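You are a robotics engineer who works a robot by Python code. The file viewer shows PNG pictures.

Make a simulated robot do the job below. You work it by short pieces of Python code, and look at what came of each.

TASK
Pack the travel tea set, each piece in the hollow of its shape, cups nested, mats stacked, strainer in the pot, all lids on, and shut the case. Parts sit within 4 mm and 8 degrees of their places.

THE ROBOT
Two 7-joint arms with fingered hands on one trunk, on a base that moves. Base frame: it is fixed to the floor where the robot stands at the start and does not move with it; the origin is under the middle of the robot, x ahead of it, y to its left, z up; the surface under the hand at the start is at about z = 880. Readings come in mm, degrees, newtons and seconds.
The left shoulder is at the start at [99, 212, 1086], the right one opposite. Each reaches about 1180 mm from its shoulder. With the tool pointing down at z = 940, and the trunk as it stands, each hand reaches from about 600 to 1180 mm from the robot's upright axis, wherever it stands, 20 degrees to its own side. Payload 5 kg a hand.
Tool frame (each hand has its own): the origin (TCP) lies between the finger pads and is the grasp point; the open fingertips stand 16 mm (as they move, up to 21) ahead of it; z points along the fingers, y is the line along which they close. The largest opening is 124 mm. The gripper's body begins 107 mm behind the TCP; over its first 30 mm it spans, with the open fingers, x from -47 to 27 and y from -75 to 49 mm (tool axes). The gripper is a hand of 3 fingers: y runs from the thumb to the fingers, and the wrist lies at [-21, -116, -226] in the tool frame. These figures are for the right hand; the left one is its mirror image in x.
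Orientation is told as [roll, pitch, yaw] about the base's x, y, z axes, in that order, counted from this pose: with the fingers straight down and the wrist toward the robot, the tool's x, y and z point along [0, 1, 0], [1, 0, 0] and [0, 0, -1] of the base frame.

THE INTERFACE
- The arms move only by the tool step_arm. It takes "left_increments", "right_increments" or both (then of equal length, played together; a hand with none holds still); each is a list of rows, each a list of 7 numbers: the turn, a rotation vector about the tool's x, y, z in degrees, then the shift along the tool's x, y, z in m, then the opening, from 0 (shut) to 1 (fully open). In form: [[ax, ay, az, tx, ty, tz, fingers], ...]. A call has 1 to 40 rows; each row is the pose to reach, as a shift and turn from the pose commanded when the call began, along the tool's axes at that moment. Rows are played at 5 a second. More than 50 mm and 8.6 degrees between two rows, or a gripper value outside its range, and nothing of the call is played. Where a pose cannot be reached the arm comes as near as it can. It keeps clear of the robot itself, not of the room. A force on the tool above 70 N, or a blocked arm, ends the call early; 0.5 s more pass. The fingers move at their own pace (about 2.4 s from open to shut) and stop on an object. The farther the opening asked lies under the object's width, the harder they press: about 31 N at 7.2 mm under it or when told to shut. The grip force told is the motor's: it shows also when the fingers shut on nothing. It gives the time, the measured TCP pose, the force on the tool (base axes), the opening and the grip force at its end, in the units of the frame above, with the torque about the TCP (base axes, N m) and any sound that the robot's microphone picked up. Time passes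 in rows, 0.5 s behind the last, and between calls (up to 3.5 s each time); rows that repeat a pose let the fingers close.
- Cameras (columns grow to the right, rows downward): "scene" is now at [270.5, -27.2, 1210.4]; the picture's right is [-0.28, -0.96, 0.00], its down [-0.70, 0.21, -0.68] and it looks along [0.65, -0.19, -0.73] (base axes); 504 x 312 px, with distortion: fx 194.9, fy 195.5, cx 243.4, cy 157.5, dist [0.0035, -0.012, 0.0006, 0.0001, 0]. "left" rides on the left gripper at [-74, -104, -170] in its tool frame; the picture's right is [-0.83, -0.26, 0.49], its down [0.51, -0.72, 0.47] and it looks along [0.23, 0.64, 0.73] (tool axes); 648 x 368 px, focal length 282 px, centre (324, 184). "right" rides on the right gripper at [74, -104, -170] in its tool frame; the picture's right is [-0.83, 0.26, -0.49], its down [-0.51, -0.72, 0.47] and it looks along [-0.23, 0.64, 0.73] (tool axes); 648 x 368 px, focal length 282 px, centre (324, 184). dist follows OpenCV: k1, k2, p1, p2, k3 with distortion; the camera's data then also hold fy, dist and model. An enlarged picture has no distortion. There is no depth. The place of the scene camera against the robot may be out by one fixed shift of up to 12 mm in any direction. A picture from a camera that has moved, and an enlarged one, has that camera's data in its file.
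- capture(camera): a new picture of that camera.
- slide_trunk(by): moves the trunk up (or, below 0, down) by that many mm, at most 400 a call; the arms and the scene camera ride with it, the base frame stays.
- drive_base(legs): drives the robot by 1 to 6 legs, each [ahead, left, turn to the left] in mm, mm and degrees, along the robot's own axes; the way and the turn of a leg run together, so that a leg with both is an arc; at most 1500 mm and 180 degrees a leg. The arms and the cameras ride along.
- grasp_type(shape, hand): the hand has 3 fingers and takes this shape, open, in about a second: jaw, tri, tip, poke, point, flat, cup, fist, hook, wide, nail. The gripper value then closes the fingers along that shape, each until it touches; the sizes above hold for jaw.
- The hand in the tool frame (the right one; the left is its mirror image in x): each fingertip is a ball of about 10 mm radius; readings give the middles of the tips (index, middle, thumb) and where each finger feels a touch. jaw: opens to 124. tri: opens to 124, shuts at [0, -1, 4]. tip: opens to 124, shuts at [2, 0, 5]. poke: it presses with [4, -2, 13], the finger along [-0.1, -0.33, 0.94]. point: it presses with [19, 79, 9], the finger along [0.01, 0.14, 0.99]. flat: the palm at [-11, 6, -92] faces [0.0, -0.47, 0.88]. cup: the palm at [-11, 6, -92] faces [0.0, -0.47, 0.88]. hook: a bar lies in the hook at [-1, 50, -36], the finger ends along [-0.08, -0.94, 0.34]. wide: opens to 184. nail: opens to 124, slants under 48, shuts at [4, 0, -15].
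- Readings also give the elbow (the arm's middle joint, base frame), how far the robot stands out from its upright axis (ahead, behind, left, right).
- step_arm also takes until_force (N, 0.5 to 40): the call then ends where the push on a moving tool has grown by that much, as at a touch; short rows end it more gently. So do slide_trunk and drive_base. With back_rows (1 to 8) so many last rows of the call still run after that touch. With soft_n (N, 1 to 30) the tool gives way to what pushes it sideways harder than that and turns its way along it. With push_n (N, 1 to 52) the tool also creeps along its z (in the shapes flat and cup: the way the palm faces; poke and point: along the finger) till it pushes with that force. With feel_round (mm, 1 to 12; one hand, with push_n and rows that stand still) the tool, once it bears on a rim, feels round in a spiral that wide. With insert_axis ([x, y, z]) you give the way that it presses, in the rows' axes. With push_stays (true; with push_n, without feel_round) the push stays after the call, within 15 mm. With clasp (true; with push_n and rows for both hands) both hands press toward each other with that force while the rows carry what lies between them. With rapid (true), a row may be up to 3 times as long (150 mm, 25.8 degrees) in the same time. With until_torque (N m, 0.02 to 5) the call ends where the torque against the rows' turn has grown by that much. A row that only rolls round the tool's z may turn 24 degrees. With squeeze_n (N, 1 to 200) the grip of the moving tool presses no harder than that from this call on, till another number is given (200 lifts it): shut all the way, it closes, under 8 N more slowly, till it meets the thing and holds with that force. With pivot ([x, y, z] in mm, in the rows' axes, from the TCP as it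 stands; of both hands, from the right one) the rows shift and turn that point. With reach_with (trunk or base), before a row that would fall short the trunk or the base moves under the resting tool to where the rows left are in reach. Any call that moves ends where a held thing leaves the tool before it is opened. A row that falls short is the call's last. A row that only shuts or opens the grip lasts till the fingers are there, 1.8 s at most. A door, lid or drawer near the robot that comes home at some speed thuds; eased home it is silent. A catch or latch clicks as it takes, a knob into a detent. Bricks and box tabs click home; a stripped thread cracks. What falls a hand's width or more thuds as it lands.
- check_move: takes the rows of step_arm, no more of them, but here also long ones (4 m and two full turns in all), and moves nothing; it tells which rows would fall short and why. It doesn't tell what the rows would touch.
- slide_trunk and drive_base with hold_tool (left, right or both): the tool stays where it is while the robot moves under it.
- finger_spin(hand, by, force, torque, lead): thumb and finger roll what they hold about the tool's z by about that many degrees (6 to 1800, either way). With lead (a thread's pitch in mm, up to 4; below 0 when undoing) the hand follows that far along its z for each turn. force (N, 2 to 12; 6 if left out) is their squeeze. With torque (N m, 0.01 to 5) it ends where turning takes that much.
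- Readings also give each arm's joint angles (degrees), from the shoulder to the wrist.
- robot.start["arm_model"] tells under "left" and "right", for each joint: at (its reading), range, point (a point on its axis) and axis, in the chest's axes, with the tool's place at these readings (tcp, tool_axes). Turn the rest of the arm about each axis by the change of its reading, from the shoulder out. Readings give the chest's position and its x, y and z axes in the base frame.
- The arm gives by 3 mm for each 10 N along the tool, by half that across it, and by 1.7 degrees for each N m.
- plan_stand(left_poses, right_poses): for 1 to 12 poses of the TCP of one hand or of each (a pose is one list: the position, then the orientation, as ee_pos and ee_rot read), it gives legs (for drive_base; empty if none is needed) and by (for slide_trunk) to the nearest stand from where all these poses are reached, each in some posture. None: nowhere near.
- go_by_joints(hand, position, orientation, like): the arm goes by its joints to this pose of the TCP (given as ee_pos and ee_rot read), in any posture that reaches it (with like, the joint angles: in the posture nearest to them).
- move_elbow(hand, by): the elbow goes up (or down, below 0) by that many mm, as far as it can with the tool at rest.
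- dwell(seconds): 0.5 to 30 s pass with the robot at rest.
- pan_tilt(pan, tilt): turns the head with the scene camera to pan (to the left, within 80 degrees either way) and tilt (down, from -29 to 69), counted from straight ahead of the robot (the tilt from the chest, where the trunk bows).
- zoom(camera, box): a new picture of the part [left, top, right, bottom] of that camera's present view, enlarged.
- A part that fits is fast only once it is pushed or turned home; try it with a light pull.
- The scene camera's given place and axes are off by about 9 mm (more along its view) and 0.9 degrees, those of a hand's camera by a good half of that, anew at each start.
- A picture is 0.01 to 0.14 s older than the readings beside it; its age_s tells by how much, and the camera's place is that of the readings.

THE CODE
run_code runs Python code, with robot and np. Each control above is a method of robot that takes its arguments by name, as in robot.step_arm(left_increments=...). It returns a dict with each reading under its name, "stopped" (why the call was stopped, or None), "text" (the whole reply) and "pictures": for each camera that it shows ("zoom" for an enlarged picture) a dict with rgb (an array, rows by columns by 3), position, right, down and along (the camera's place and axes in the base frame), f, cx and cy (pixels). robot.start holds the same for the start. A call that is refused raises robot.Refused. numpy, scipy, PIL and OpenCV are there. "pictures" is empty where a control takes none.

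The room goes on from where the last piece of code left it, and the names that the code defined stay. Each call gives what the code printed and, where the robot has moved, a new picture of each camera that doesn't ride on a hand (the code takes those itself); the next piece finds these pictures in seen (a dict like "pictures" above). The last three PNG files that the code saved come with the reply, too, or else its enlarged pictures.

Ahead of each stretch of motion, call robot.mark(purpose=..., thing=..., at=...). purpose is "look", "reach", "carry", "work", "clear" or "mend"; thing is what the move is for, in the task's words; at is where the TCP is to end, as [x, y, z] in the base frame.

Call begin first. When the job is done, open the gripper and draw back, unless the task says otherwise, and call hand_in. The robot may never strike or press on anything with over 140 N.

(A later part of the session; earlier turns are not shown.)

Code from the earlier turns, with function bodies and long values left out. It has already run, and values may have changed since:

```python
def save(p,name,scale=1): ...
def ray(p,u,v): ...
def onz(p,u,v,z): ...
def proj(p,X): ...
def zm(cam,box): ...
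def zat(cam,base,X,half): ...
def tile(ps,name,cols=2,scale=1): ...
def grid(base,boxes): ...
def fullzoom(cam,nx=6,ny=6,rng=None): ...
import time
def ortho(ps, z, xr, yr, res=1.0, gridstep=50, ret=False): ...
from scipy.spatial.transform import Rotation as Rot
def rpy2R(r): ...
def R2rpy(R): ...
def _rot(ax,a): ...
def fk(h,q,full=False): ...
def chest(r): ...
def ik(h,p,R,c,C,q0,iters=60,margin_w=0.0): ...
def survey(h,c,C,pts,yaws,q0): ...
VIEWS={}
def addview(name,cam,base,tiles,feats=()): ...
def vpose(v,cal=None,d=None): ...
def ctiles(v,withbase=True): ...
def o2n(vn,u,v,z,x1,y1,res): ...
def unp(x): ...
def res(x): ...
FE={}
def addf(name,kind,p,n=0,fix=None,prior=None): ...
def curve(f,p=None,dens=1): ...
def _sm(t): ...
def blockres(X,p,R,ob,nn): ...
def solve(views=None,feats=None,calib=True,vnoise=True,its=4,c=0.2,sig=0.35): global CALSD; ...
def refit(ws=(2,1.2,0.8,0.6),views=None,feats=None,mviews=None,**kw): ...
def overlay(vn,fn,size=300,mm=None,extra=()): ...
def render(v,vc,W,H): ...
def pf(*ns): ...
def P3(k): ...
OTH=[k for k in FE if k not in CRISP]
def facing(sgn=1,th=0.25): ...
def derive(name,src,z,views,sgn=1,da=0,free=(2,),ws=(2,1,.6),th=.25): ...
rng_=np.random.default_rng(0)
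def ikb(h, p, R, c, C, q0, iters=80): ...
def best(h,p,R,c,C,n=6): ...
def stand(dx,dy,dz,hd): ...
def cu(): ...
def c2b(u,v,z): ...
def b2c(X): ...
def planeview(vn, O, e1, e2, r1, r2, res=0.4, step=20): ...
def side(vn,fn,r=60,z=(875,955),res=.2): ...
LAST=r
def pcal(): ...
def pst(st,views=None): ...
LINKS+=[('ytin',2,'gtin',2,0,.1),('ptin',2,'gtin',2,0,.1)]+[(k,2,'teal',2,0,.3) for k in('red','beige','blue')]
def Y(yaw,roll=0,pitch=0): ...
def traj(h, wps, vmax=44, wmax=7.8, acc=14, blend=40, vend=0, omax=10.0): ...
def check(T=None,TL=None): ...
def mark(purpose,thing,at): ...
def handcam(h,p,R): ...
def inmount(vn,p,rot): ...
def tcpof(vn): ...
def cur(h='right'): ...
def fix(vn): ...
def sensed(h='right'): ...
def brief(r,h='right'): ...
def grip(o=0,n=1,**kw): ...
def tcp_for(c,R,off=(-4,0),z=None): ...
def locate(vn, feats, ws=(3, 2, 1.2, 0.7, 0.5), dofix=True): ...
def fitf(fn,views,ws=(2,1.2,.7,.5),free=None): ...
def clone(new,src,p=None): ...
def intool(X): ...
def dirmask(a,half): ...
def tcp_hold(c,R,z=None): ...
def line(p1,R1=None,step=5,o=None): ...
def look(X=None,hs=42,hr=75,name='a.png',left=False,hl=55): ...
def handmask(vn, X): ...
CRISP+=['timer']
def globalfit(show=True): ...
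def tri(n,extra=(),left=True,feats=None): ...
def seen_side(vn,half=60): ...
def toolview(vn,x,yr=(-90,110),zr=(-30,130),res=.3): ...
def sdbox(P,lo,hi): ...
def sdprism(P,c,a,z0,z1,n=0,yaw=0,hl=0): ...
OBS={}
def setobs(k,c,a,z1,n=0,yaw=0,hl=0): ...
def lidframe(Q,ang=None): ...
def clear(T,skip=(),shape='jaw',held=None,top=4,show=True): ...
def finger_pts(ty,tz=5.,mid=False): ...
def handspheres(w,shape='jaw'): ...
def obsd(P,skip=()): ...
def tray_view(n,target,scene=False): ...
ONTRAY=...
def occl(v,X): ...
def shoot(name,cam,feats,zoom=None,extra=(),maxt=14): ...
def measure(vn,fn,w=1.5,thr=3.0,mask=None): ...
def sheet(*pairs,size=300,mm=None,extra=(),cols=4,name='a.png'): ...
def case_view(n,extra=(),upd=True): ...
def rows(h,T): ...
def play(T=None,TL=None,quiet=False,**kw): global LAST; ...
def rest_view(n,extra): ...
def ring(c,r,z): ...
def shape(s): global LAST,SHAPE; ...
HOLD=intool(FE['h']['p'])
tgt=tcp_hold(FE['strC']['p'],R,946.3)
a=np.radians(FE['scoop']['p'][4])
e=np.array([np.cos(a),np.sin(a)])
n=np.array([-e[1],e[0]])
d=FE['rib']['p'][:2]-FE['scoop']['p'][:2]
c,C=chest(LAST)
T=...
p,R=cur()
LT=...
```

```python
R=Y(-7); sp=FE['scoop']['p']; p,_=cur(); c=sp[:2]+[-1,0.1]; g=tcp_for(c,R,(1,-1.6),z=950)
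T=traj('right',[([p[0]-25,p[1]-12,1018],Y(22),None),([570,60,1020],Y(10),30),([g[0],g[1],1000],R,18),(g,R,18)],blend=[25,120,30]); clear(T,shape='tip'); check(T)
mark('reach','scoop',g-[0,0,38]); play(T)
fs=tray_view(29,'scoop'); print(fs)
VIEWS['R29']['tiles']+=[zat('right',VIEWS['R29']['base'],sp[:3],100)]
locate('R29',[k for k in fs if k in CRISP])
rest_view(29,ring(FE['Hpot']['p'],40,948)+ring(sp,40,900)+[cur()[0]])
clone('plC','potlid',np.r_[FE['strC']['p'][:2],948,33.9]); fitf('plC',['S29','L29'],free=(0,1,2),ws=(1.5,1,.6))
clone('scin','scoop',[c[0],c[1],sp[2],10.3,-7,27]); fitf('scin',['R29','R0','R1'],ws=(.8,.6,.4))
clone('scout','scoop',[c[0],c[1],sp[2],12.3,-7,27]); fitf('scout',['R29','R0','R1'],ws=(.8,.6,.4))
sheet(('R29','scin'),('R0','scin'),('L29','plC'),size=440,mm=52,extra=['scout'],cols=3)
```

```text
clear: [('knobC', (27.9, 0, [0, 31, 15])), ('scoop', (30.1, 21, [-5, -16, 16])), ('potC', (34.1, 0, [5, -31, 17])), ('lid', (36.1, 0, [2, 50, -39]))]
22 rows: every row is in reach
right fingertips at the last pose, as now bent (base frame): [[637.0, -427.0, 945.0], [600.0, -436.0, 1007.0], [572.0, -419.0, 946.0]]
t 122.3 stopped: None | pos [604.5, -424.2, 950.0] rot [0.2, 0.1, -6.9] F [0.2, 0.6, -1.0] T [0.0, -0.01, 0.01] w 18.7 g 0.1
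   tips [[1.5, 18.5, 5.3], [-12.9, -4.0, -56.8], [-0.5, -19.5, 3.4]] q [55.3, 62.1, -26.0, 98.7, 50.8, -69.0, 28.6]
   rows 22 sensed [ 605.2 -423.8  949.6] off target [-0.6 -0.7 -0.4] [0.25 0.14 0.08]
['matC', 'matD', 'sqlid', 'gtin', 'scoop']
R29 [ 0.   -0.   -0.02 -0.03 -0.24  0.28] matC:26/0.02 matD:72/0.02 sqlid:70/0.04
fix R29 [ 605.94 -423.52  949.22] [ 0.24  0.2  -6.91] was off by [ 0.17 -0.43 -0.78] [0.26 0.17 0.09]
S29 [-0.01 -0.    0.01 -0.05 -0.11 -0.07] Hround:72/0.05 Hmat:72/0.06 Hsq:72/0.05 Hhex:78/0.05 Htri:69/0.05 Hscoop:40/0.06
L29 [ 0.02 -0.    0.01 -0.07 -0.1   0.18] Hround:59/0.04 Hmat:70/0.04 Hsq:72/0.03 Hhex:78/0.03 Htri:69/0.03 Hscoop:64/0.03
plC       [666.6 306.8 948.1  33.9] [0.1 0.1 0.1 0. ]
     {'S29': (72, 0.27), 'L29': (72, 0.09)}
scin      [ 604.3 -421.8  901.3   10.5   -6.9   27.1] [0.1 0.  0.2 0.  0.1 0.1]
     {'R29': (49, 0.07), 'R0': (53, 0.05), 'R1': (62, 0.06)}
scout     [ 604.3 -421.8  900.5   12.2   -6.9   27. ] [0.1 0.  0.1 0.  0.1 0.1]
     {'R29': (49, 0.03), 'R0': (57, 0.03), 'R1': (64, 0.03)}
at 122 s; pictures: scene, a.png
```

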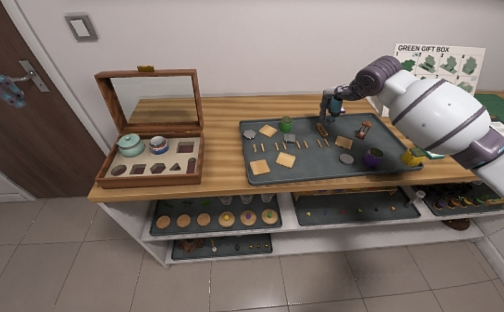

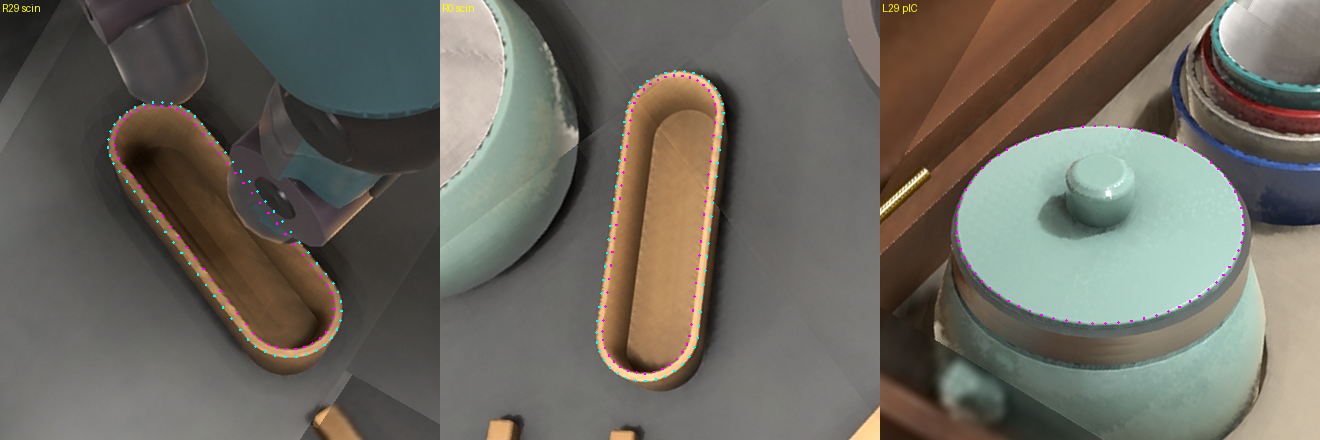

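```python
FE['scoop']['p']=FE['scout']['p'].copy(); FE['scoop']['p'][2]=901
R=Y(-7); g=tcp_for(FE['scoop']['p'],R,(0.6,-1.4),z=911.5)
play(traj('right',[([g[0],g[1],925],R,None)],acc=10),quiet=True)
p,_=sensed(); print('sensed off',(p-cur()[0]).round(1))
r=play(line(g,R,step=3),until_force=2)
look(cur()[0]-[0,0,10],hr=70)
```

```text
sensed off [-1.   0.9  1.7]
t 124.7 stopped: None | pos [604.2, -423.1, 912.5] rot [-0.3, 0.3, -7.0] F [-0.6, 0.3, 0.7] T [0.02, 0.01, -0.01] w 18.7 g 0.0
   tips [[1.5, 18.5, 5.3], [-12.9, -4.0, -56.8], [-0.5, -19.5, 3.4]] q [53.4, 61.6, -27.6, 97.8, 48.8, -65.9, 29.5]
   rows 5 sensed [ 604.7 -423.3  912.4] off target [-1.  -0.7  0.9] [-0.32  0.24  0.01]
at 125 s; pictures: scene, a.png
```

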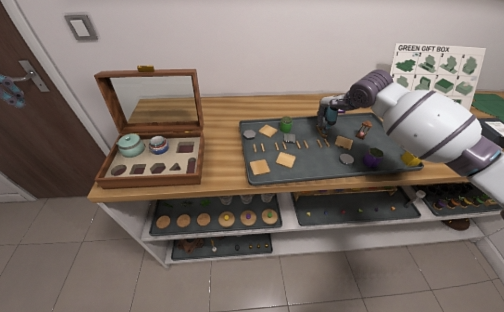

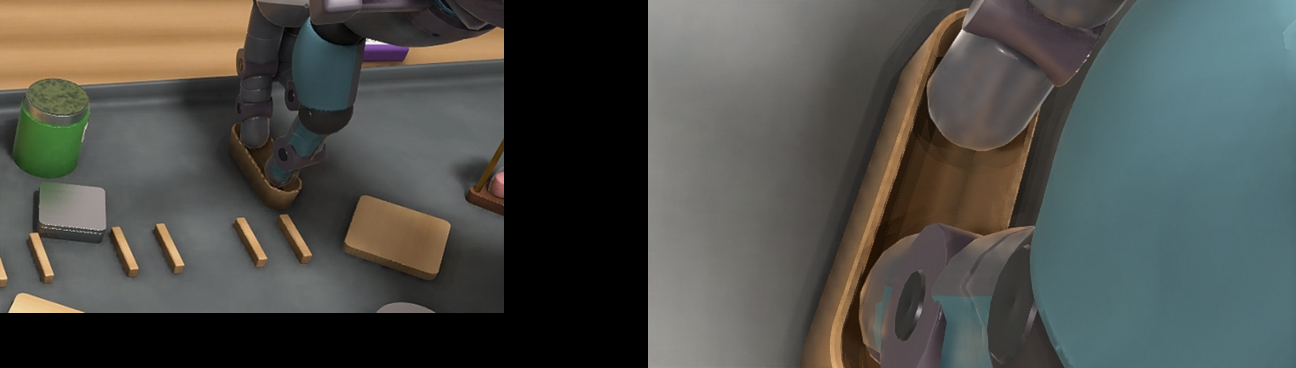

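```python
p,R=cur(); q=p-[0,0,1]
r=play([(q,R,25),(q,R,30),(q,R,34),(q,R,37),(q,R,37)],squeeze_n=200)
look(cur()[0]-[0,0,10],hr=80)
```

```text
t 126.7 stopped: None | pos [604.1, -423.1, 912.2] rot [-0.4, 0.2, -6.9] F [1.3, -0.6, 1.2] T [-0.02, 0.04, 0.02] w 35.9 g 0.1
   tips [[0.7, 26.5, 5.6], [-12.9, -4.0, -56.8], [0.1, -26.6, 2.2]] q [53.3, 61.6, -27.6, 97.8, 48.8, -65.8, 29.5]
    {'left_mean force': [0.0, -0.17, 0.27], 'right_mean force': [0.05, -0.11, 0.24], 'right_touch': [[-0.4, 35.5, 8.0], None, [-1.2, -36.2, 8.2]]}
   rows 5 sensed [ 604.6 -423.2  912.2] off target [-1.1 -0.6  1.7] [-0.37  0.21  0.06]
at 127 s; pictures: scene, a.png
```

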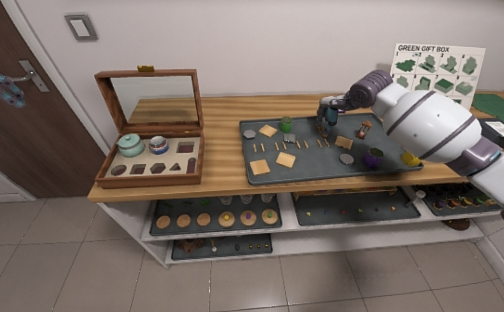

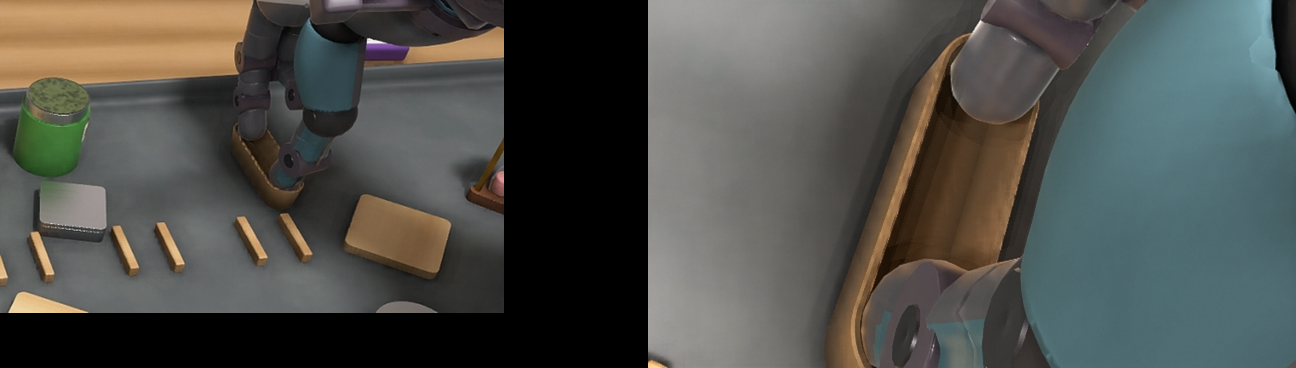

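```python
p,R=cur(); mark('carry','scoop',[534,114,920])
r=play([(p,R,40.5),(p,R,40.5),(p+[0,0,3],R,40.5),(p+[0,0,9],R,40.5),(p+[0,0,17],R,40.5),(p+[0,0,24],R,40.5)])
tri(30,left=False,feats=['matD','matB','sqlid','rlid','matC'],extra=ring(cur()[0],40,cur()[0][2]-15))
locate('R30',[k for k in VIEWS['R30']['feats'] if k in('matD','sqlid','matC')]); locate('S30',[k for k in VIEWS['S30']['feats'] if k in('matD','matB','rlid','sqlid')])
clone('h','scoop'); FE['h']['p'][2]+=24
sheet(('R30','h'),('S30','h'),size=500,mm=60,cols=2)
```

```text
t 128.6 stopped: None | pos [603.6, -423.4, 935.9] rot [-0.3, 0.3, -7.0] F [0.0, 0.6, 0.2] T [0.0, -0.03, 0.0] w 44.1 g 0.1
   tips [[1.2, 31.9, 5.6], [-12.9, -4.0, -56.8], [-0.1, -31.5, 3.9]] q [54.8, 62.1, -27.0, 98.6, 49.9, -67.9, 29.2]
   rows 6 sensed [ 604.1 -423.4  934.7] off target [-1.5 -0.8  0.2] [-0.26  0.23  0.04]
R30 [ 0.01 -0.01 -0.04  0.05 -1.02 -0.74] matD:72/0.04 sqlid:72/0.04 matC:26/0.04
fix R30 [ 604.82 -422.81  935.15] [-0.29  0.15 -6.9 ] was off by [-0.84 -0.2   0.65] [-0.27  0.18  0.1 ]
S30 [-0.02 -0.01  0.05  0.19 -0.47  0.18] matD:72/0.06 matB:72/0.06 sqlid:71/0.08 rlid:72/0.08
at 129 s; pictures: scene, a.png
```

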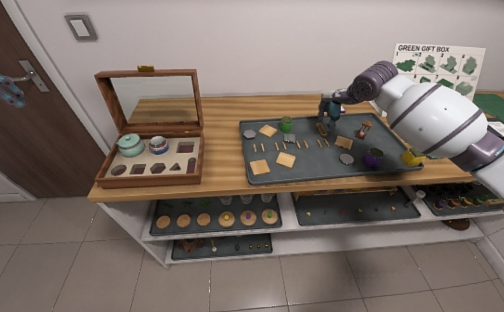

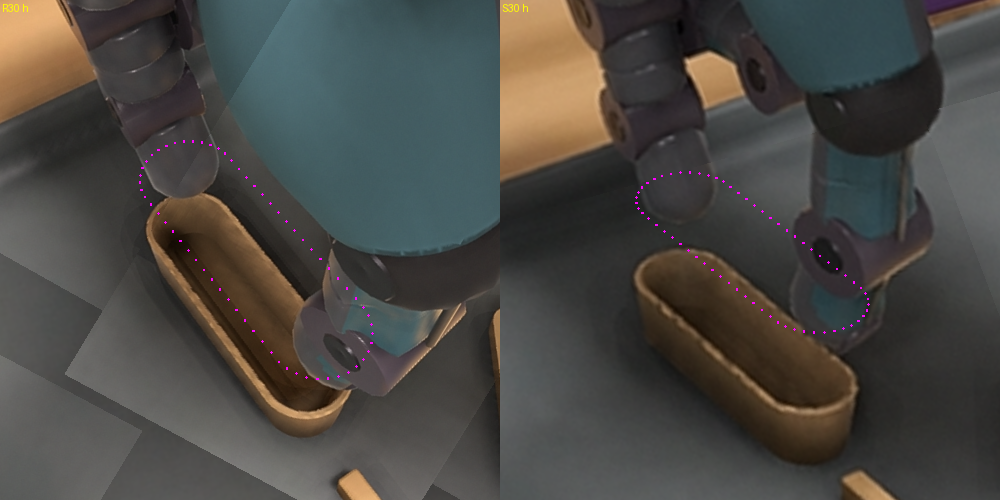

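```python
clone('h','scoop'); fitf('h',['R30','S30'],free=(0,1,4),ws=(2,1,.6,.4)); FE['scoop']['p']=FE['h']['p'].copy()
for vn in VIEWS:
    for k in('scoop',): VIEWS[vn]['obs'].pop(k,None)
OTH.remove('scoop')
for vn in('R19','R20'): 
    for k in('strainer','strin'): VIEWS[vn]['obs'].pop(k,None)
for vn in('R23','R24','R25','R26','S26'): VIEWS[vn]['obs'].pop('potlid',None)
old={k:FE[k]['p'].copy() for k in FE}
FE['matA']['prior'][2]=(FE['matA']['p'][2]+2.5,.05); st=globalfit()
print({k:(FE[k]['p'][:3]-old[k][:3]).round(1).tolist() for k in('matA','matC','timer','Hpot','Hmat','Hround','gtin')})
dC=FE['Hmat']['p'][:3]-old['Hmat'][:3]; dT=FE['sqlid']['p'][:3]-old['sqlid'][:3]
for k in('potC','strC','plC','wall'): FE[k]['p'][:3]+=dC
for k in('scoop','rib'): FE[k]['p'][:3]+=dT
CC=np.r_[FE['wall']['p'][:2],0]; ZW=FE['wall']['p'][2]; ZI=FE['Hmat']['p'][2]; HINGE=(104.5,ZW+.5); ZT=FE['matA']['p'][2]-6
for o in OBS.values(): o['z1']+=2.5
_obsd0=obsd
def obsd(P,skip=()):
    D=_obsd0(P,skip)
    if 'tray' in D: D['tray']=P[:,2]-ZT
    return D
print(ZW,ZI,ZT); fix('R30'); pf('scoop')
sp=FE['scoop']['p']; a=np.radians(sp[4]); e=np.array([np.cos(a),np.sin(a),0]); R=Y(sp[4],0,-6)
g=np.r_[sp[:2],ZT+14.5]+38.3*e-R@[0.7,-1,4.2]; print(g)
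mark('mend','scoop',g)
play(traj('right',[(g+[0,0,26],R,17),(g+[0,0,14],R,17)],blend=8,acc=10))
v=shoot('R31','right',['matD','sqlid','gtin','scoop','matC'],zoom=3); locate('R31',[k for k in v['feats'] if k in CRISP]); print('far wall in tool',intool(sp[:3]+38.3*e))
r=play(line(g,R,step=3),until_force=2)
look(cur()[0]-[0,0,10],hr=80)
```

```text
h         [ 606.3 -422.8  901.    12.2   -6.    27. ] [0.1 0.1 0.  0.  0.2 0. ]
     {'R30': (43, 0.23), 'S30': (54, 0.3)}
scene [-0.15  0.49 -0.27 -8.69 -1.26 12.38] [0. 0. 0. 0. 0. 0.]
left [ 0.45 -0.5   0.    7.09  3.14 -8.69] [0. 0. 0. 0. 0. 0.]
right [-0.08  0.03 -0.23  4.93 -4.16 -6.93] [0. 0. 0. 0. 0. 0.]
shift [ 5.34 -0.51 -3.09] [0. 0. 0.]
{'matA': [0.0, -0.1, 2.5], 'matC': [0.0, -0.3, 2.5], 'timer': [0.1, -0.3, 2.5], 'Hpot': [0.1, -0.0, 2.4], 'Hmat': [0.2, -0.0, 2.5], 'Hround': [0.1, -0.0, 2.4], 'gtin': [0.1, -0.2, 2.4]}
929.6370511203797 907.3315990797673 885.5701441190781
fix R30 [ 604.59 -422.93  935.05] [-0.28  0.14 -6.92] was off by [-0.23 -0.12 -0.1 ] [ 0.02 -0.01 -0.02]
scoop     [ 606.4 -422.9  903.5   12.2   -6.    27. ] [0.1 0.  0.1 0.  0.1 0.1]
[ 644.94592815 -427.68885473  904.35166454]
t 130.5 stopped: None | pos [645.4, -426.7, 919.3] rot [-0.2, -6.1, -6.4] F [-0.8, 0.1, 0.1] T [0.01, -0.01, -0.02] w 15.8 g 0.0
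   tips [[1.9, 17.3, 4.6], [-12.9, -4.0, -56.8], [0.4, -19.1, 3.9]] q [54.5, 58.9, -27.0, 94.6, 45.1, -60.4, 27.9]
   rows 7 sensed [ 645.2 -428.1  918.8] off target [ 0.2 -0.4  0.5] [-0.16  0.   -0.47]
R31 [ 0.02 -0.05 -0.01 -0.69 -0.47 -0.41] matD:39/0.03 sqlid:53/0.03
fix R31 [ 645.12 -427.71  918.69] [-0.11 -5.96 -6.45] was off by [ 0.18 -0.02  0.34] [-0.11  0.05 -0.45]
far wall in tool [ 0.7232365 -2.3141531 15.0562521]
t 132.1 stopped: stopped in row 5 (right hand): the force on the tool changed by as much as was asked; the commanded pose now lies on the row's line, as far along as the tool got | pos [644.8, -425.7, 907.5] rot [0.2, -6.1, -6.0] F [0.2, 0.6, 0.8] T [-0.01, 0.01, -0.03] w 17.4 g 0.0
   tips [[1.9, 17.3, 4.6], [-12.9, -4.0, -56.8], [0.2, -19.3, 3.0]] q [53.6, 58.6, -26.9, 93.9, 45.4, -59.0, 27.3]
    {'right_touch': [None, None, [0.1, -20.0, 5.6]], 'stopped in row 5 (right hand)': "the force on the tool changed by as much as was asked; the commanded pose now lies on the row's line, as far along as the tool got"}
   rows 5 sensed [ 645.1 -427.1  908. ] off target [0.2 0.6 3.7] [ 0.24 -0.09  0.05]
at 132 s; pictures: scene, a.png
```

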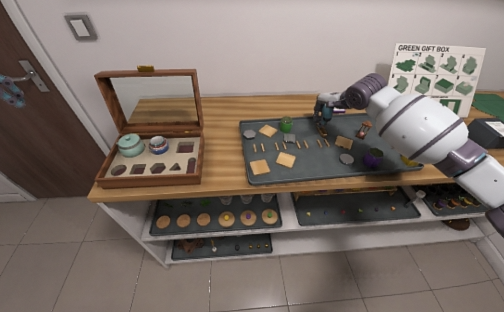

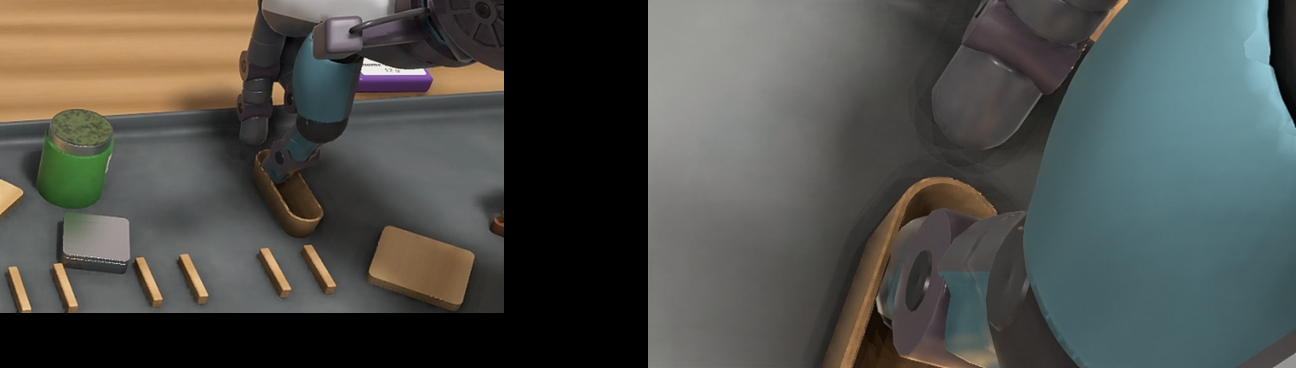

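```python
p,R=cur(); mark('mend','scoop',p+16*e+[0,0,30])
r=play([(p+d*e+[0,0,z],R,17) for d,z in((3,.5),(8,1),(13,1),(16,1.5),(15,6),(12,16))],quiet=True)
v=shoot('R32','right',['matD','sqlid','gtin','matC'],zoom=3,extra=ring(sp[:2]+10*e[:2],42,903)); locate('R32',[k for k in v['feats'] if k in CRISP])
s=shoot('S32','scene',['matD','sqlid','matB','rlid'],extra=ring(sp[:2]+10*e[:2],42,903)); locate('S32',s['feats'])
clone('h','scoop'); FE['h']['p'][:2]+=11*e[:2]
sheet(('R32','h'),('S32','h'),size=500,mm=60,cols=2); brief(LAST)
```

```text
R32 [ 0.   -0.    0.02  0.23 -0.17 -0.49] matD:36/0.02 sqlid:45/0.04
fix R32 [ 657.52 -427.81  924.1 ] [ 0.26 -6.2  -5.95] was off by [0.48 0.5  0.07] [-0.01 -0.13  0.03]
S32 [-0.02 -0.01  0.05  0.16 -0.43  0.07] matD:72/0.06 sqlid:71/0.08 matB:72/0.05 rlid:72/0.06
t 133.8 stopped: None | pos [658.3, -427.3, 924.2] rot [0.3, -6.2, -6.1] F [0.7, -0.3, -0.4] T [-0.03, -0.02, 0.01] w 14.0 g 0.0
   tips [[1.9, 17.3, 4.6], [-12.9, -4.0, -56.8], [0.1, -19.4, 3.9]] q [56.1, 57.7, -27.1, 92.6, 45.9, -60.6, 25.9]
    {'right_touch': [None, None, [-0.6, -18.4, 5.8]]}
at 134 s; pictures: scene, a.png
```

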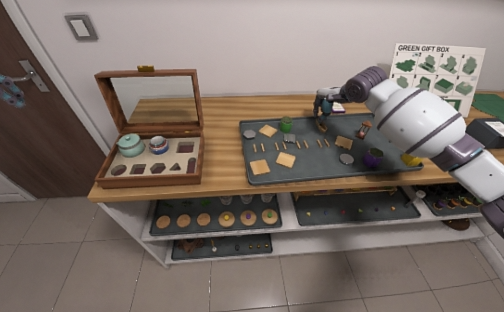

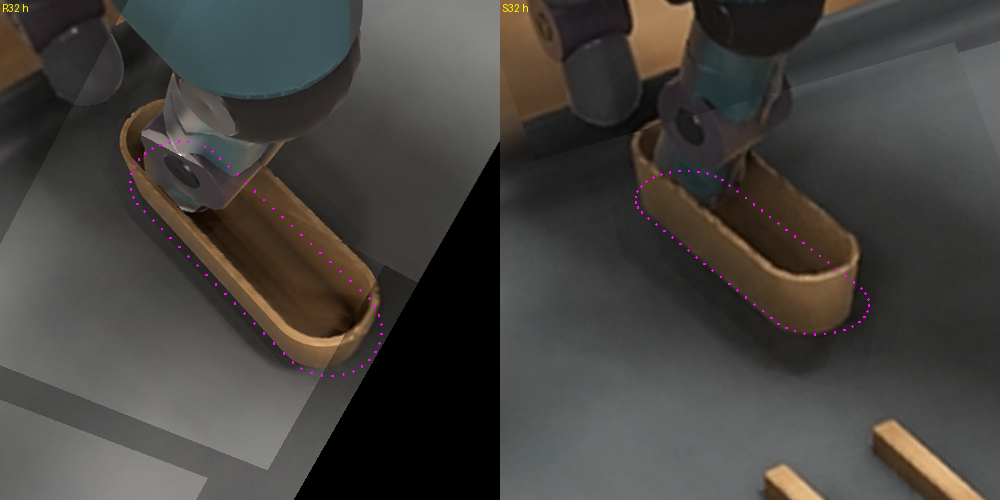

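```python
_curve0=curve
def curve(f,p=None,dens=1):
    p=f['p'] if p is None else p
    if not f.get('tilt'): return _curve0(f,p,dens)
    X,N=_curve0(f,p[:-2],dens); M=Rot.from_rotvec([p[-2],p[-1],0],degrees=True).as_matrix(); return (X-p[:3])@M.T+p[:3],N@M.T
def tclone(new,src,p=None,tilt=(0,0)):
    f=FE[src]; q=np.array(f['p'] if p is None else p,float); addf(new,f['kind'],np.r_[q,tilt],f['n']); FE[new]['tilt']=True; return FE[new]
def hpose(fn):
    p=FE[fn]['p']; yaw=0 if FE[fn]['kind']=='circ' else p[4]; t=p[-2:] if FE[fn].get('tilt') else (0,0)
    return p[:3].copy(),Rot.from_rotvec([t[0],t[1],0],degrees=True).as_matrix()@Rot.from_euler('z',yaw,degrees=True).as_matrix()
tclone('h','scoop'); FE['h']['p'][:3]+=np.r_[12*e[:2],17]
fitf('h',['R32','S32'],free=(0,1,2,4,6,7),ws=(2.5,1.5,1,.6,.4))
clone('hi','h'); FE['hi']['tilt']=True; FE['hi']['p'][3]=10.5
c,M=hpose('h'); p,R=cur(); print('in tool',intool(c),Rot.from_matrix(R.T@M).as_rotvec(degrees=True))
sheet(('R32','h'),('S32','h'),size=560,mm=50,cols=2,extra=['hi'])
```

```text
h         [ 620.5 -425.1  917.8   12.2   -8.6   27.     5.3   -0.1] [0.3 0.2 0.3 0.  0.3 0.  0.5 0.3]
     {'R32': (40, 0.22), 'S32': (46, 0.22)}
in tool [ -1.19376164 -37.53044583   2.20115404] [-118.29838028 -124.56183492   -2.01100483]
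at 134 s; pictures: a.png
```

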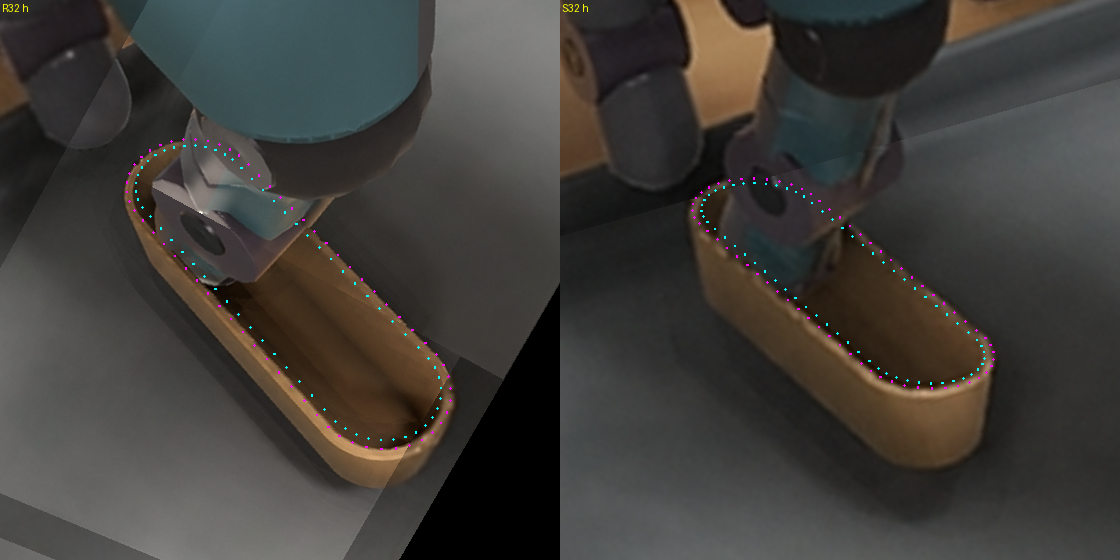

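```python
v=shoot('R33','right',['matD','sqlid'],zoom=3,extra=ring(FE['h']['p'],42,919)); v['d']=VIEWS['R32']['d'].copy()
s=shoot('S33','scene',['matD'],extra=ring(FE['h']['p'],42,919)); s['d']=VIEWS['S32']['d'].copy()
a=overlay('R32','h',500,mm=50).astype(int); b=overlay('R33','h',500,mm=50).astype(int)
tclone('hi','scin',[620,-425,919.5,10.5,-7,27],(3,0)); tclone('h','scout',[620,-425,919.5,12.2,-7,27],(3,0))
LINKS+=[('h',i,'hi',i,0,.01) for i in(0,1,2,4,6,7)]
def fit2(fs,views,ws,free):
    for k in fs: FE[k]['fix']=[i for i in range(len(FE[k]['p'])) if i not in free]
    for w in ws:
        for vn in views:
            for k in fs: measure(vn,k,w)
        st=solve(views,fs,calib=False,vnoise=False,c=max(.12,w/5),its=3)
    pf(fs[0]); print('    ',{k:(a,round(float(b),2)) for k,(a,b) in st.items()})
fit2(['h','hi'],['R33','S33'],(1.5,1.5,1,1,.7,.5,.4),(0,1,2,4,6,7))
tile([np.clip(128+3*(a-b),0,255).astype(np.uint8),overlay('R33','h',500,mm=50,extra=['hi']),overlay('S33','h',500,mm=50,extra=['hi'])],'a.png',3)
```

```text
h         [ 620.4 -425.6  918.1   12.2   -7.2   27.    -0.2   -0.8] [0.2 0.2 0.3 0.  0.3 0.  0.5 0.3]
     {('R33', 'h'): (29, 0.19), ('R33', 'hi'): (28, 0.21), ('S33', 'h'): (48, 0.66), ('S33', 'hi'): (45, 0.47)}
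at 134 s; pictures: a.png
```

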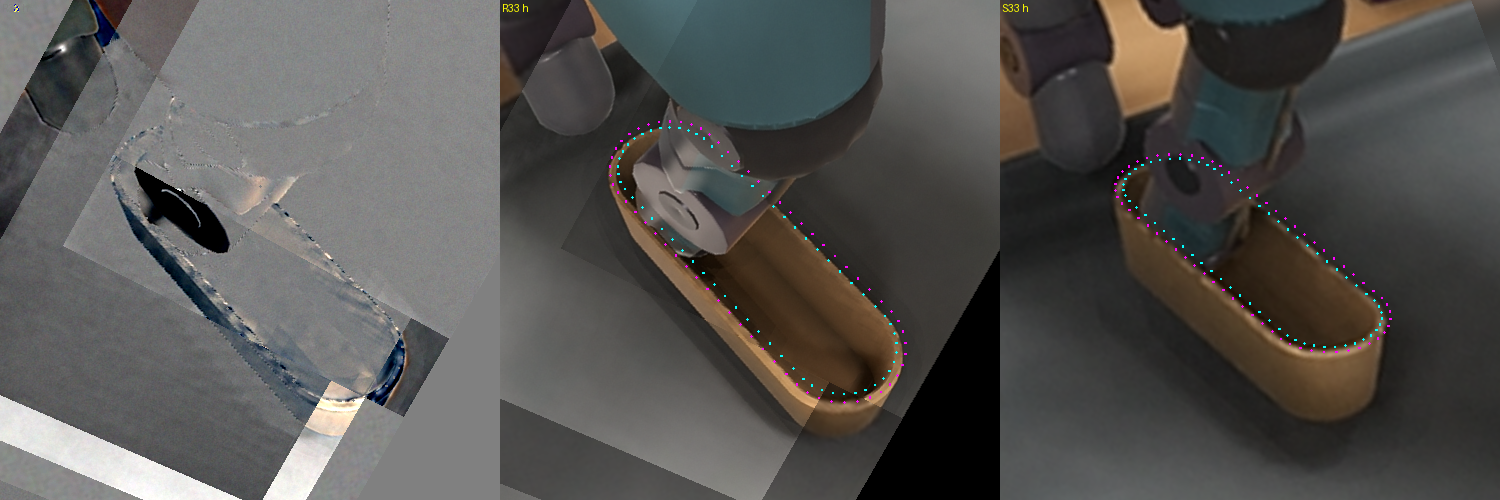

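```python
OBS.pop('scoop'); ONTRAY.remove('scoop')
FE['h']['p'][[0,1,2,4,6,7]]=[619.8,-424.6,918,-7.6,2,0]
c,M=hpose('h'); p,R=cur(); HOLD=intool(c); HOLDR=R.T@M
def tcp_obj(c,M): R=M@HOLDR.T; return np.array(c)-R@HOLD,R
def Mz(yaw,pitch=0): return Rot.from_euler('z',yaw,degrees=True).as_matrix()@Rot.from_euler('y',pitch,degrees=True).as_matrix()
hs=FE['Hscoop']['p']; R=Y(-14.4+4,0,-6); hov=np.r_[hs[:2],ZI+18+8]-R@HOLD
T=traj('right',[([590,-330,955],None,None),([hov[0],-20,978],R,None),([hov[0],hov[1],978],R,None),(hov,R,None)],blend=[60,60,20],acc=7,vmax=38)
clear(T,shape='tip'); check(T)
mark('carry','scoop',hov-[0,0,15]); play(T)
BUSY=['Hscoop']; case_view(34,extra=ring(hs,44,ZI)+ring(hs,44,ZI+26))
p,R=cur(); M=R@HOLDR; yaw=np.degrees(np.arctan2(M[1,0],M[0,0])); t=Rot.from_matrix(M@Mz(yaw).T).as_rotvec(degrees=True)
for k in('h','hi'): FE[k]['p'][:3]=p+R@HOLD; FE[k]['p'][4]=yaw; FE[k]['p'][6:]=t[:2]
sheet(('R34','h'),('S34','h'),('L34','h'),size=480,mm=58,extra=['Hscoop'],cols=3)
```

```text
clear: [('insert', (11.9, 21, [-5, -16, 16])), ('wallR', (14.3, 21, [-2, -18, 4])), ('tray', (19.6, 0, [-5, -16, 16])), ('gtin', (25.2, 5, [6, 30, -7]))]
22 rows: every row is in reach
right fingertips at the last pose, as now bent (base frame): [[588.0, 105.0, 936.0], [558.0, 95.0, 995.0], [552.0, 109.0, 933.0]]
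t 138.7 stopped: None | pos [569.2, 105.2, 938.1] rot [-0.1, -5.9, -10.1] F [-0.3, 0.4, -0.5] T [0.01, 0.0, 0.0] w 16.8 g 0.1
   tips [[1.9, 17.3, 4.6], [-12.9, -4.0, -56.8], [-0.4, -19.7, 4.4]] q [67.9, 17.8, -53.4, 110.4, 8.2, -102.9, 62.7]
    {'right_touch': [None, None, [-0.3, -19.9, 4.9]]}
   rows 22 sensed [569.7 106.  938.6] off target [-0.5 -0.7 -0.7] [-0.09  0.01  0.23]
S34 [-0.   -0.01 -0.    0.43  0.12 -0.49] Hround:72/0.05 Hsq:72/0.03 Hhex:78/0.05 Htri:69/0.05
L34 [ 0.01  0.01 -0.01 -0.14 -0.01  0.06] Hround:59/0.04 Hmat:69/0.04 Hsq:72/0.02 Hhex:78/0.04 Htri:69/0.04
R34 [-0.   -0.03 -0.09  0.66  0.77  0.17] Hmat:56/0.05 Hsq:55/0.03 Hhex:78/0.03 Htri:69/0.04
fix R34 [569.6  105.55 938.59] [ -0.12  -6.03 -10.11] was off by [-0.64 -1.11 -0.7 ] [-0.12 -0.01  0.28]
at 139 s; pictures: scene, a.png
```

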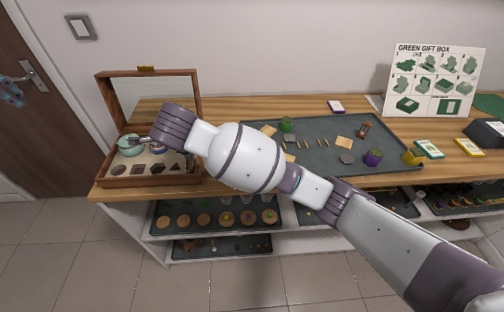

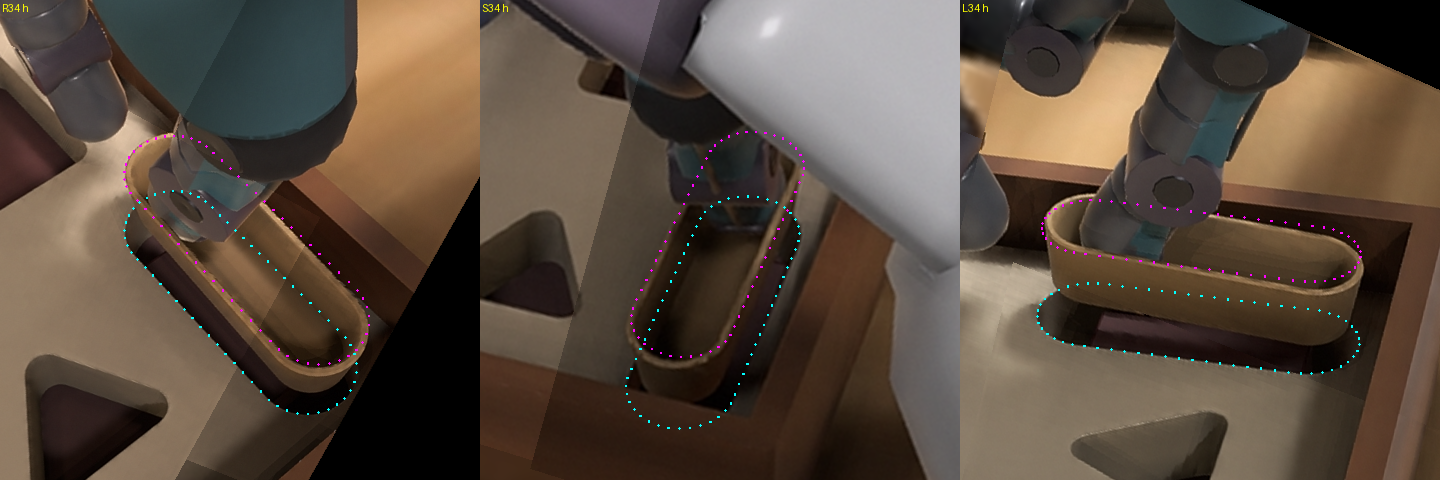

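```python
def curve(f,p=None,dens=1):
    p=f['p'] if p is None else p
    if not f.get('tilt'): return _curve0(f,p,dens)
    X,N=_curve0(f,p[:-2],dens); M=Rot.from_rotvec([p[-2],p[-1],0],degrees=True).as_matrix(); return (X-p[:3]+[0,0,f.get('zoff',0)])@M.T+p[:3],N@M.T
def body(src,parts,c,yaw=None,tilt=(0,0)):
    # parts: (size, z offset, mask); all share one pose
    global BODY,LINKS
    LINKS=[l for l in LINKS if not(l[0] in('h','hi') or l[0].startswith('b#'))]; BODY=[]
    for vn in VIEWS:
        for k in list(VIEWS[vn]['obs']):
            if k.startswith('b#'): VIEWS[vn]['obs'].pop(k)
    for i,(a,zo,mk) in enumerate(parts):
        q=FE[src]['p'].copy(); q[:3]=c
        if FE[src]['kind']=='poly': q[5]=max(.5,q[5]+a-q[3])
        q[3]=a
        if yaw is not None and len(q)>4: q[4]=yaw
        k='b#%d'%i; f=tclone(k,src,q,tilt); f['zoff']=zo; BODY.append(k)
        if mk is not None: f['mask']=mk if isinstance(mk,dict) else {'*':mk}
        n=len(f['p']); ids=[0,1,2,n-2,n-1]+([4] if n>6 else [])
        if i: LINKS+=[('b#0',j,k,j,0,.005) for j in ids]
def fitbody(views,starts=6,spread=1.2,ws=(1.6,1,.7,.45),tilt=True,fixz=False,show=True):
    n=len(FE['b#0']['p']); ids=[0,1]+([] if fixz else [2])+([n-2,n-1] if tilt else [])+([4] if n>6 else []); p0=FE['b#0']['p'].copy(); res=[]
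    for k in BODY: FE[k]['fix']=[i for i in range(n) if i not in ids]
    for s in range(starts):
        base=p0 if (s<starts//2 or not res) else max(res,key=lambda a:a[0])[1]
        d=np.zeros(n)
        if s: d[ids]=rng_.normal(0,spread,len(ids))*(1 if s<starts//2 else .6)
        for k in BODY: FE[k]['p'][ids]=(base+d)[ids]
        for w in ws:
            for vn in views:
                for k in BODY: measure(vn,k,w)
            st=solve(views,BODY,calib=False,vnoise=False,c=max(.12,w/5),its=2)
        sc=0
        for vn in views:
            for k in BODY:
                if k in VIEWS[vn]['obs']:
                    idx,ob,nn=VIEWS[vn]['obs'][k]; r=blockres(curve(FE[k])[0][idx],*vpose(VIEWS[vn]),ob,nn); sc+=np.exp(-(r/.2)**2/2).sum()
        res.append((sc,FE['b#0']['p'].copy(),st))
    res.sort(key=lambda a:-a[0])
    for k in BODY: FE[k]['p'][ids]=res[0][1][ids]
    if show:
        for sc,q,st in res[:3]: print('  score %.0f'%sc,q.round(2))
        print('   ',{k[0]+k[1][1:]:(a,round(float(b),2)) for k,(a,b) in res[0][2].items()})
    return hpose('b#0')
q=FE['h']['p']
body('scout',[(12.2,-.4,None),(10.5,0,None),(12.0,-18,{'R':facing(1,.3),'L':facing(1,.3),'S':facing(1,.5)})],q[:3]-[0,0,.5],q[4],q[6:]+[0,-3])
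t=time.time(); c,M=fitbody(['R34','S34','L34'],starts=10); print(time.time()-t); pf('Hscoop')
sheet(('R34','b#0'),('S34','b#0'),('L34','b#0'),size=520,mm=52,extra=['b#1','b#2'],cols=3)
```

```text
score 204 [531.39 112.31 932.62  12.2  -12.29  27.03  -2.12  -3.13]
  score 203 [531.4  112.3  932.62  12.2  -12.29  27.03  -2.16  -3.14]
  score 203 [531.4  112.3  932.63  12.2  -12.29  27.03  -2.18  -3.15]
    {'R34#0': (48, 0.04), 'R34#1': (43, 0.13), 'S34#0': (42, 0.22), 'S34#1': (44, 0.14), 'L34#0': (51, 0.05), 'L34#1': (42, 0.12), 'L34#2': (11, 0.44)}
6.527604103088379
Hscoop    [532.9 112.8 907.3  13.2 -10.8  27.1] [0.2 0.2 0.1 0.  0.1 0. ]
at 139 s; pictures: a.png
```

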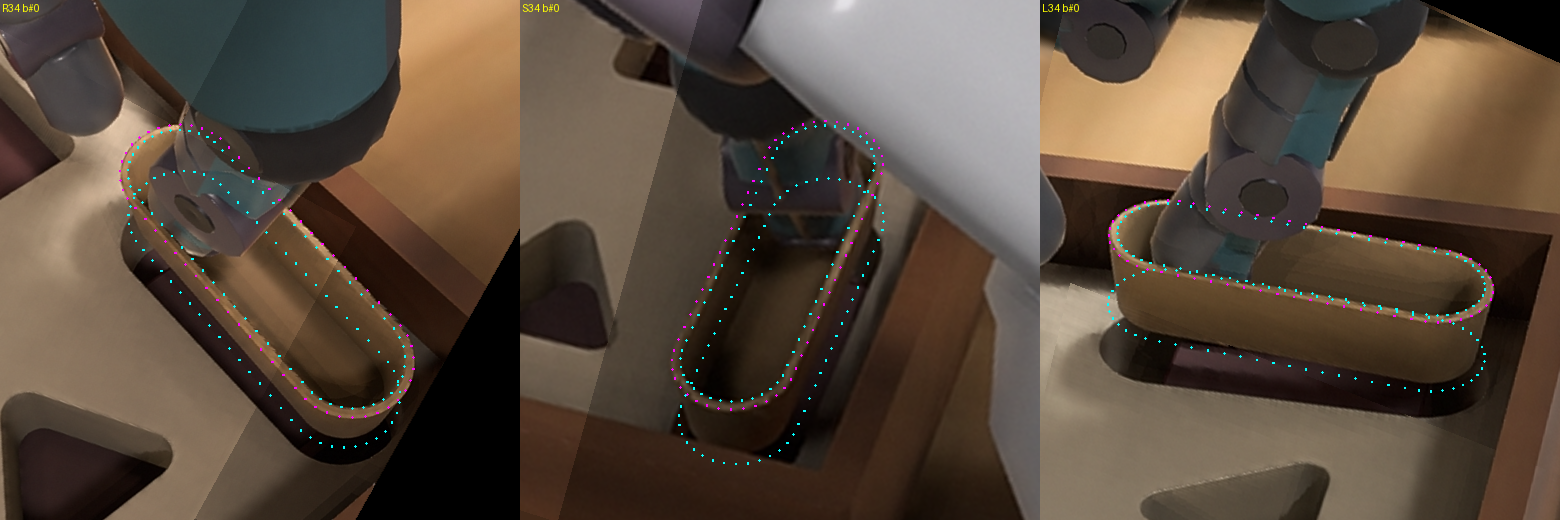

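```python
p,R=cur(); HOLD=intool(c); HOLDR=R.T@M
tgt,R1=tcp_obj([hs[0]-.3,hs[1],ZI+8.5],Mz(-10.9,-3)); print(tgt,R2rpy(R1))
r=play(line(tgt,R1,step=3),until_force=2)
look(np.r_[hs[:2],ZI+8],left=True,hr=90,hl=45)
```

```text
[570.95624022 106.82731993 921.49324215] [ 1.3044235  -5.56922574 -8.83162104]
t 140.7 stopped: stopped in row 6 (right hand): the force on the tool changed by as much as was asked; the commanded pose now lies on the row's line, as far along as the tool got | pos [569.7, 107.1, 922.6] rot [1.1, -5.7, -9.0] F [-0.2, -1.0, 0.7] T [-0.03, 0.0, 0.03] w 16.8 g 0.1
   tips [[1.9, 17.3, 4.6], [-12.9, -4.0, -56.8], [-0.4, -19.7, 4.4]] q [66.4, 18.4, -53.1, 110.0, 8.5, -99.7, 62.5]
    {'right_touch': [[5.9, 20.1, 17.3], None, [0.1, -19.7, 5.0]], 'stopped in row 6 (right hand)': "the force on the tool changed by as much as was asked; the commanded pose now lies on the row's line, as far along as the tool got"}
   rows 6 sensed [569.9 107.3 922.4] off target [-1.   0.4  0.9] [-0.18 -0.06 -0.15]
at 141 s; pictures: scene, a.png
```

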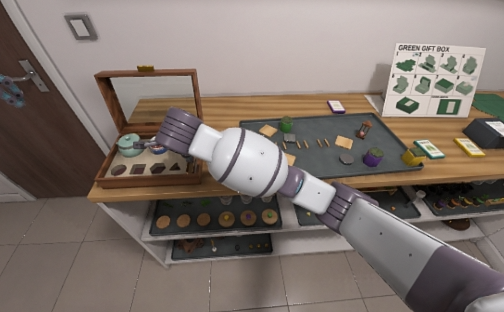

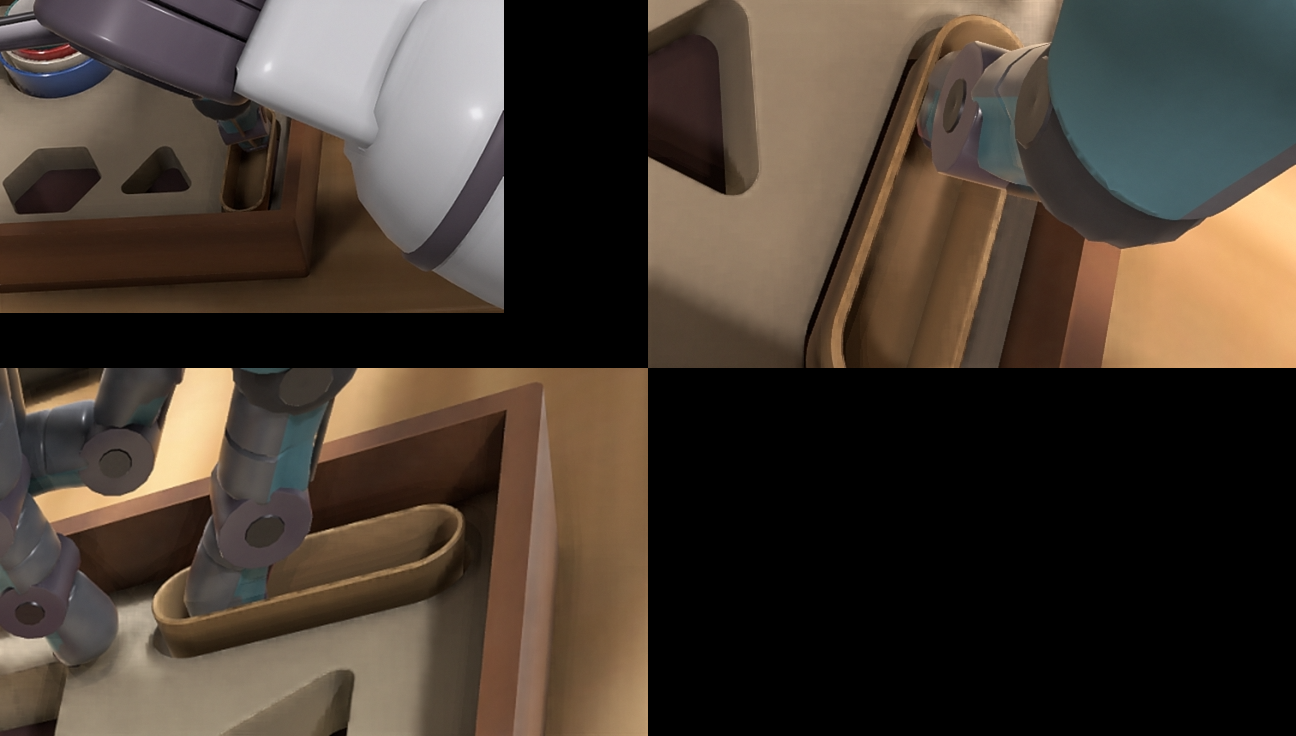

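```python
p,R=cur(); mark('clear','scoop',p+[0,0,8])
r=play([(p+[0,0,z],R,w) for z,w in((1.2,23),(2,30),(3,37),(4,44),(5,51),(6,56))])
look(np.r_[hs[:2],ZI+8],left=True,hr=90,hl=45)
```

```text
t 142.8 stopped: None | pos [572.0, 107.0, 928.5] rot [1.1, -5.7, -9.0] F [0.4, 0.3, 0.3] T [-0.02, 0.01, -0.04] w 56.6 g 0.1
   tips [[-0.5, 36.7, 5.2], [-12.9, -4.0, -56.8], [0.2, -43.2, 3.4]] q [66.7, 18.3, -52.8, 110.2, 8.7, -100.1, 62.3]
    {'right_touch': [None, None, [-0.9, -44.0, 4.9]]}
   rows 6 sensed [571.7 107.2 928.4] off target [ 1.8 -0.1  0.1] [ 0.01  0.01 -0.05]
at 143 s; pictures: scene, a.png
```

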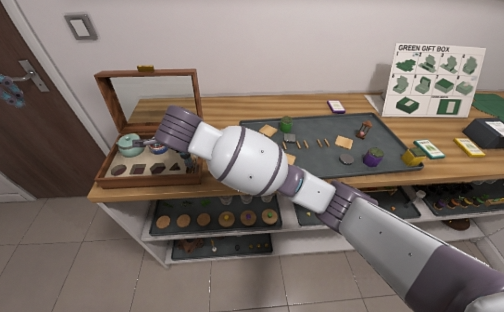

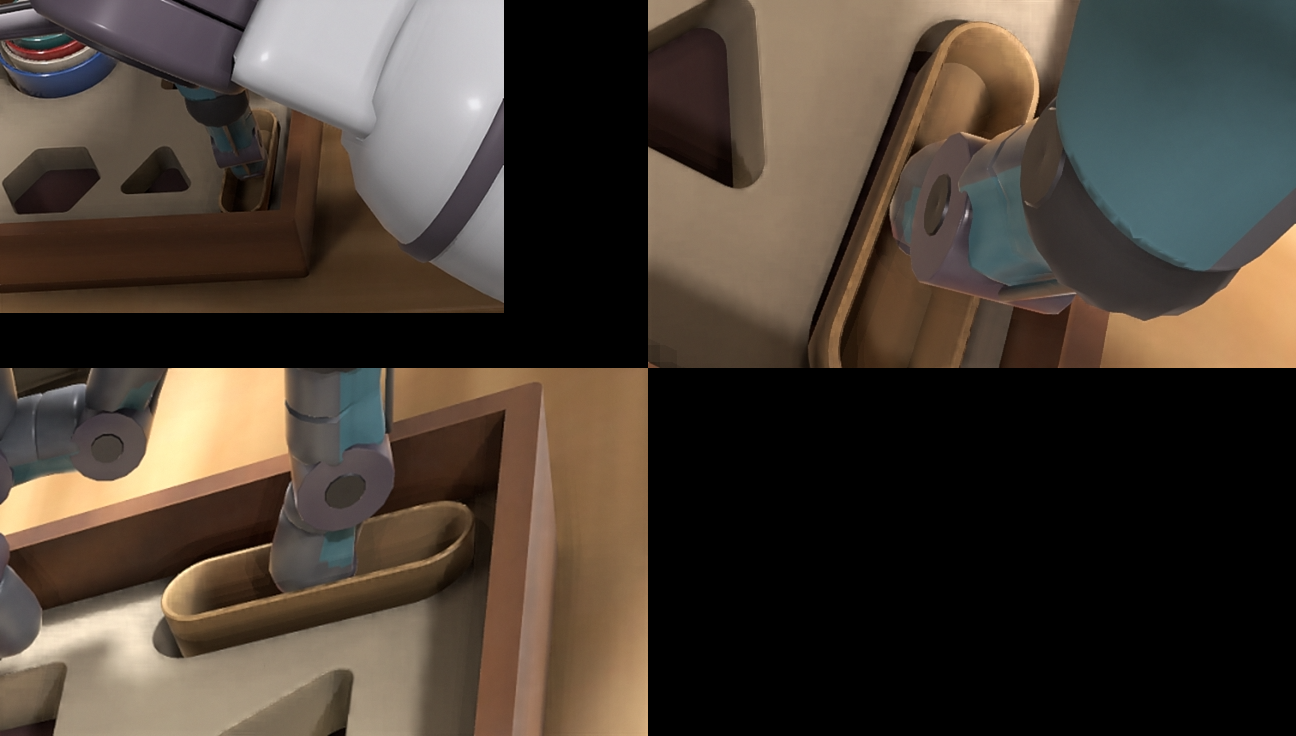

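```python
p,R=cur()
r=play([(p+[0,0,z],R,w) for z,w in((.8,62),(1.6,68),(2.6,74),(3.8,80),(5,86),(6.5,90))])
look(np.r_[hs[:2],ZI+8],left=True,hr=90,hl=45)
```

```text
t 144.6 stopped: None | pos [572.0, 106.7, 934.0] rot [1.1, -5.7, -9.0] F [-0.1, -0.1, 0.2] T [0.02, 0.01, 0.01] w 93.1 g 0.1
   tips [[0.0, 54.1, 5.5], [-12.9, -4.0, -56.8], [-0.7, -55.2, 4.6]] q [67.1, 18.1, -52.5, 110.4, 9.0, -100.8, 62.0]
   rows 6 sensed [571.7 106.7 934.1] off target [ 1.7 -0.6 -0.8] [ 0.05  0.03 -0.01]
at 145 s; pictures: scene, a.png
```

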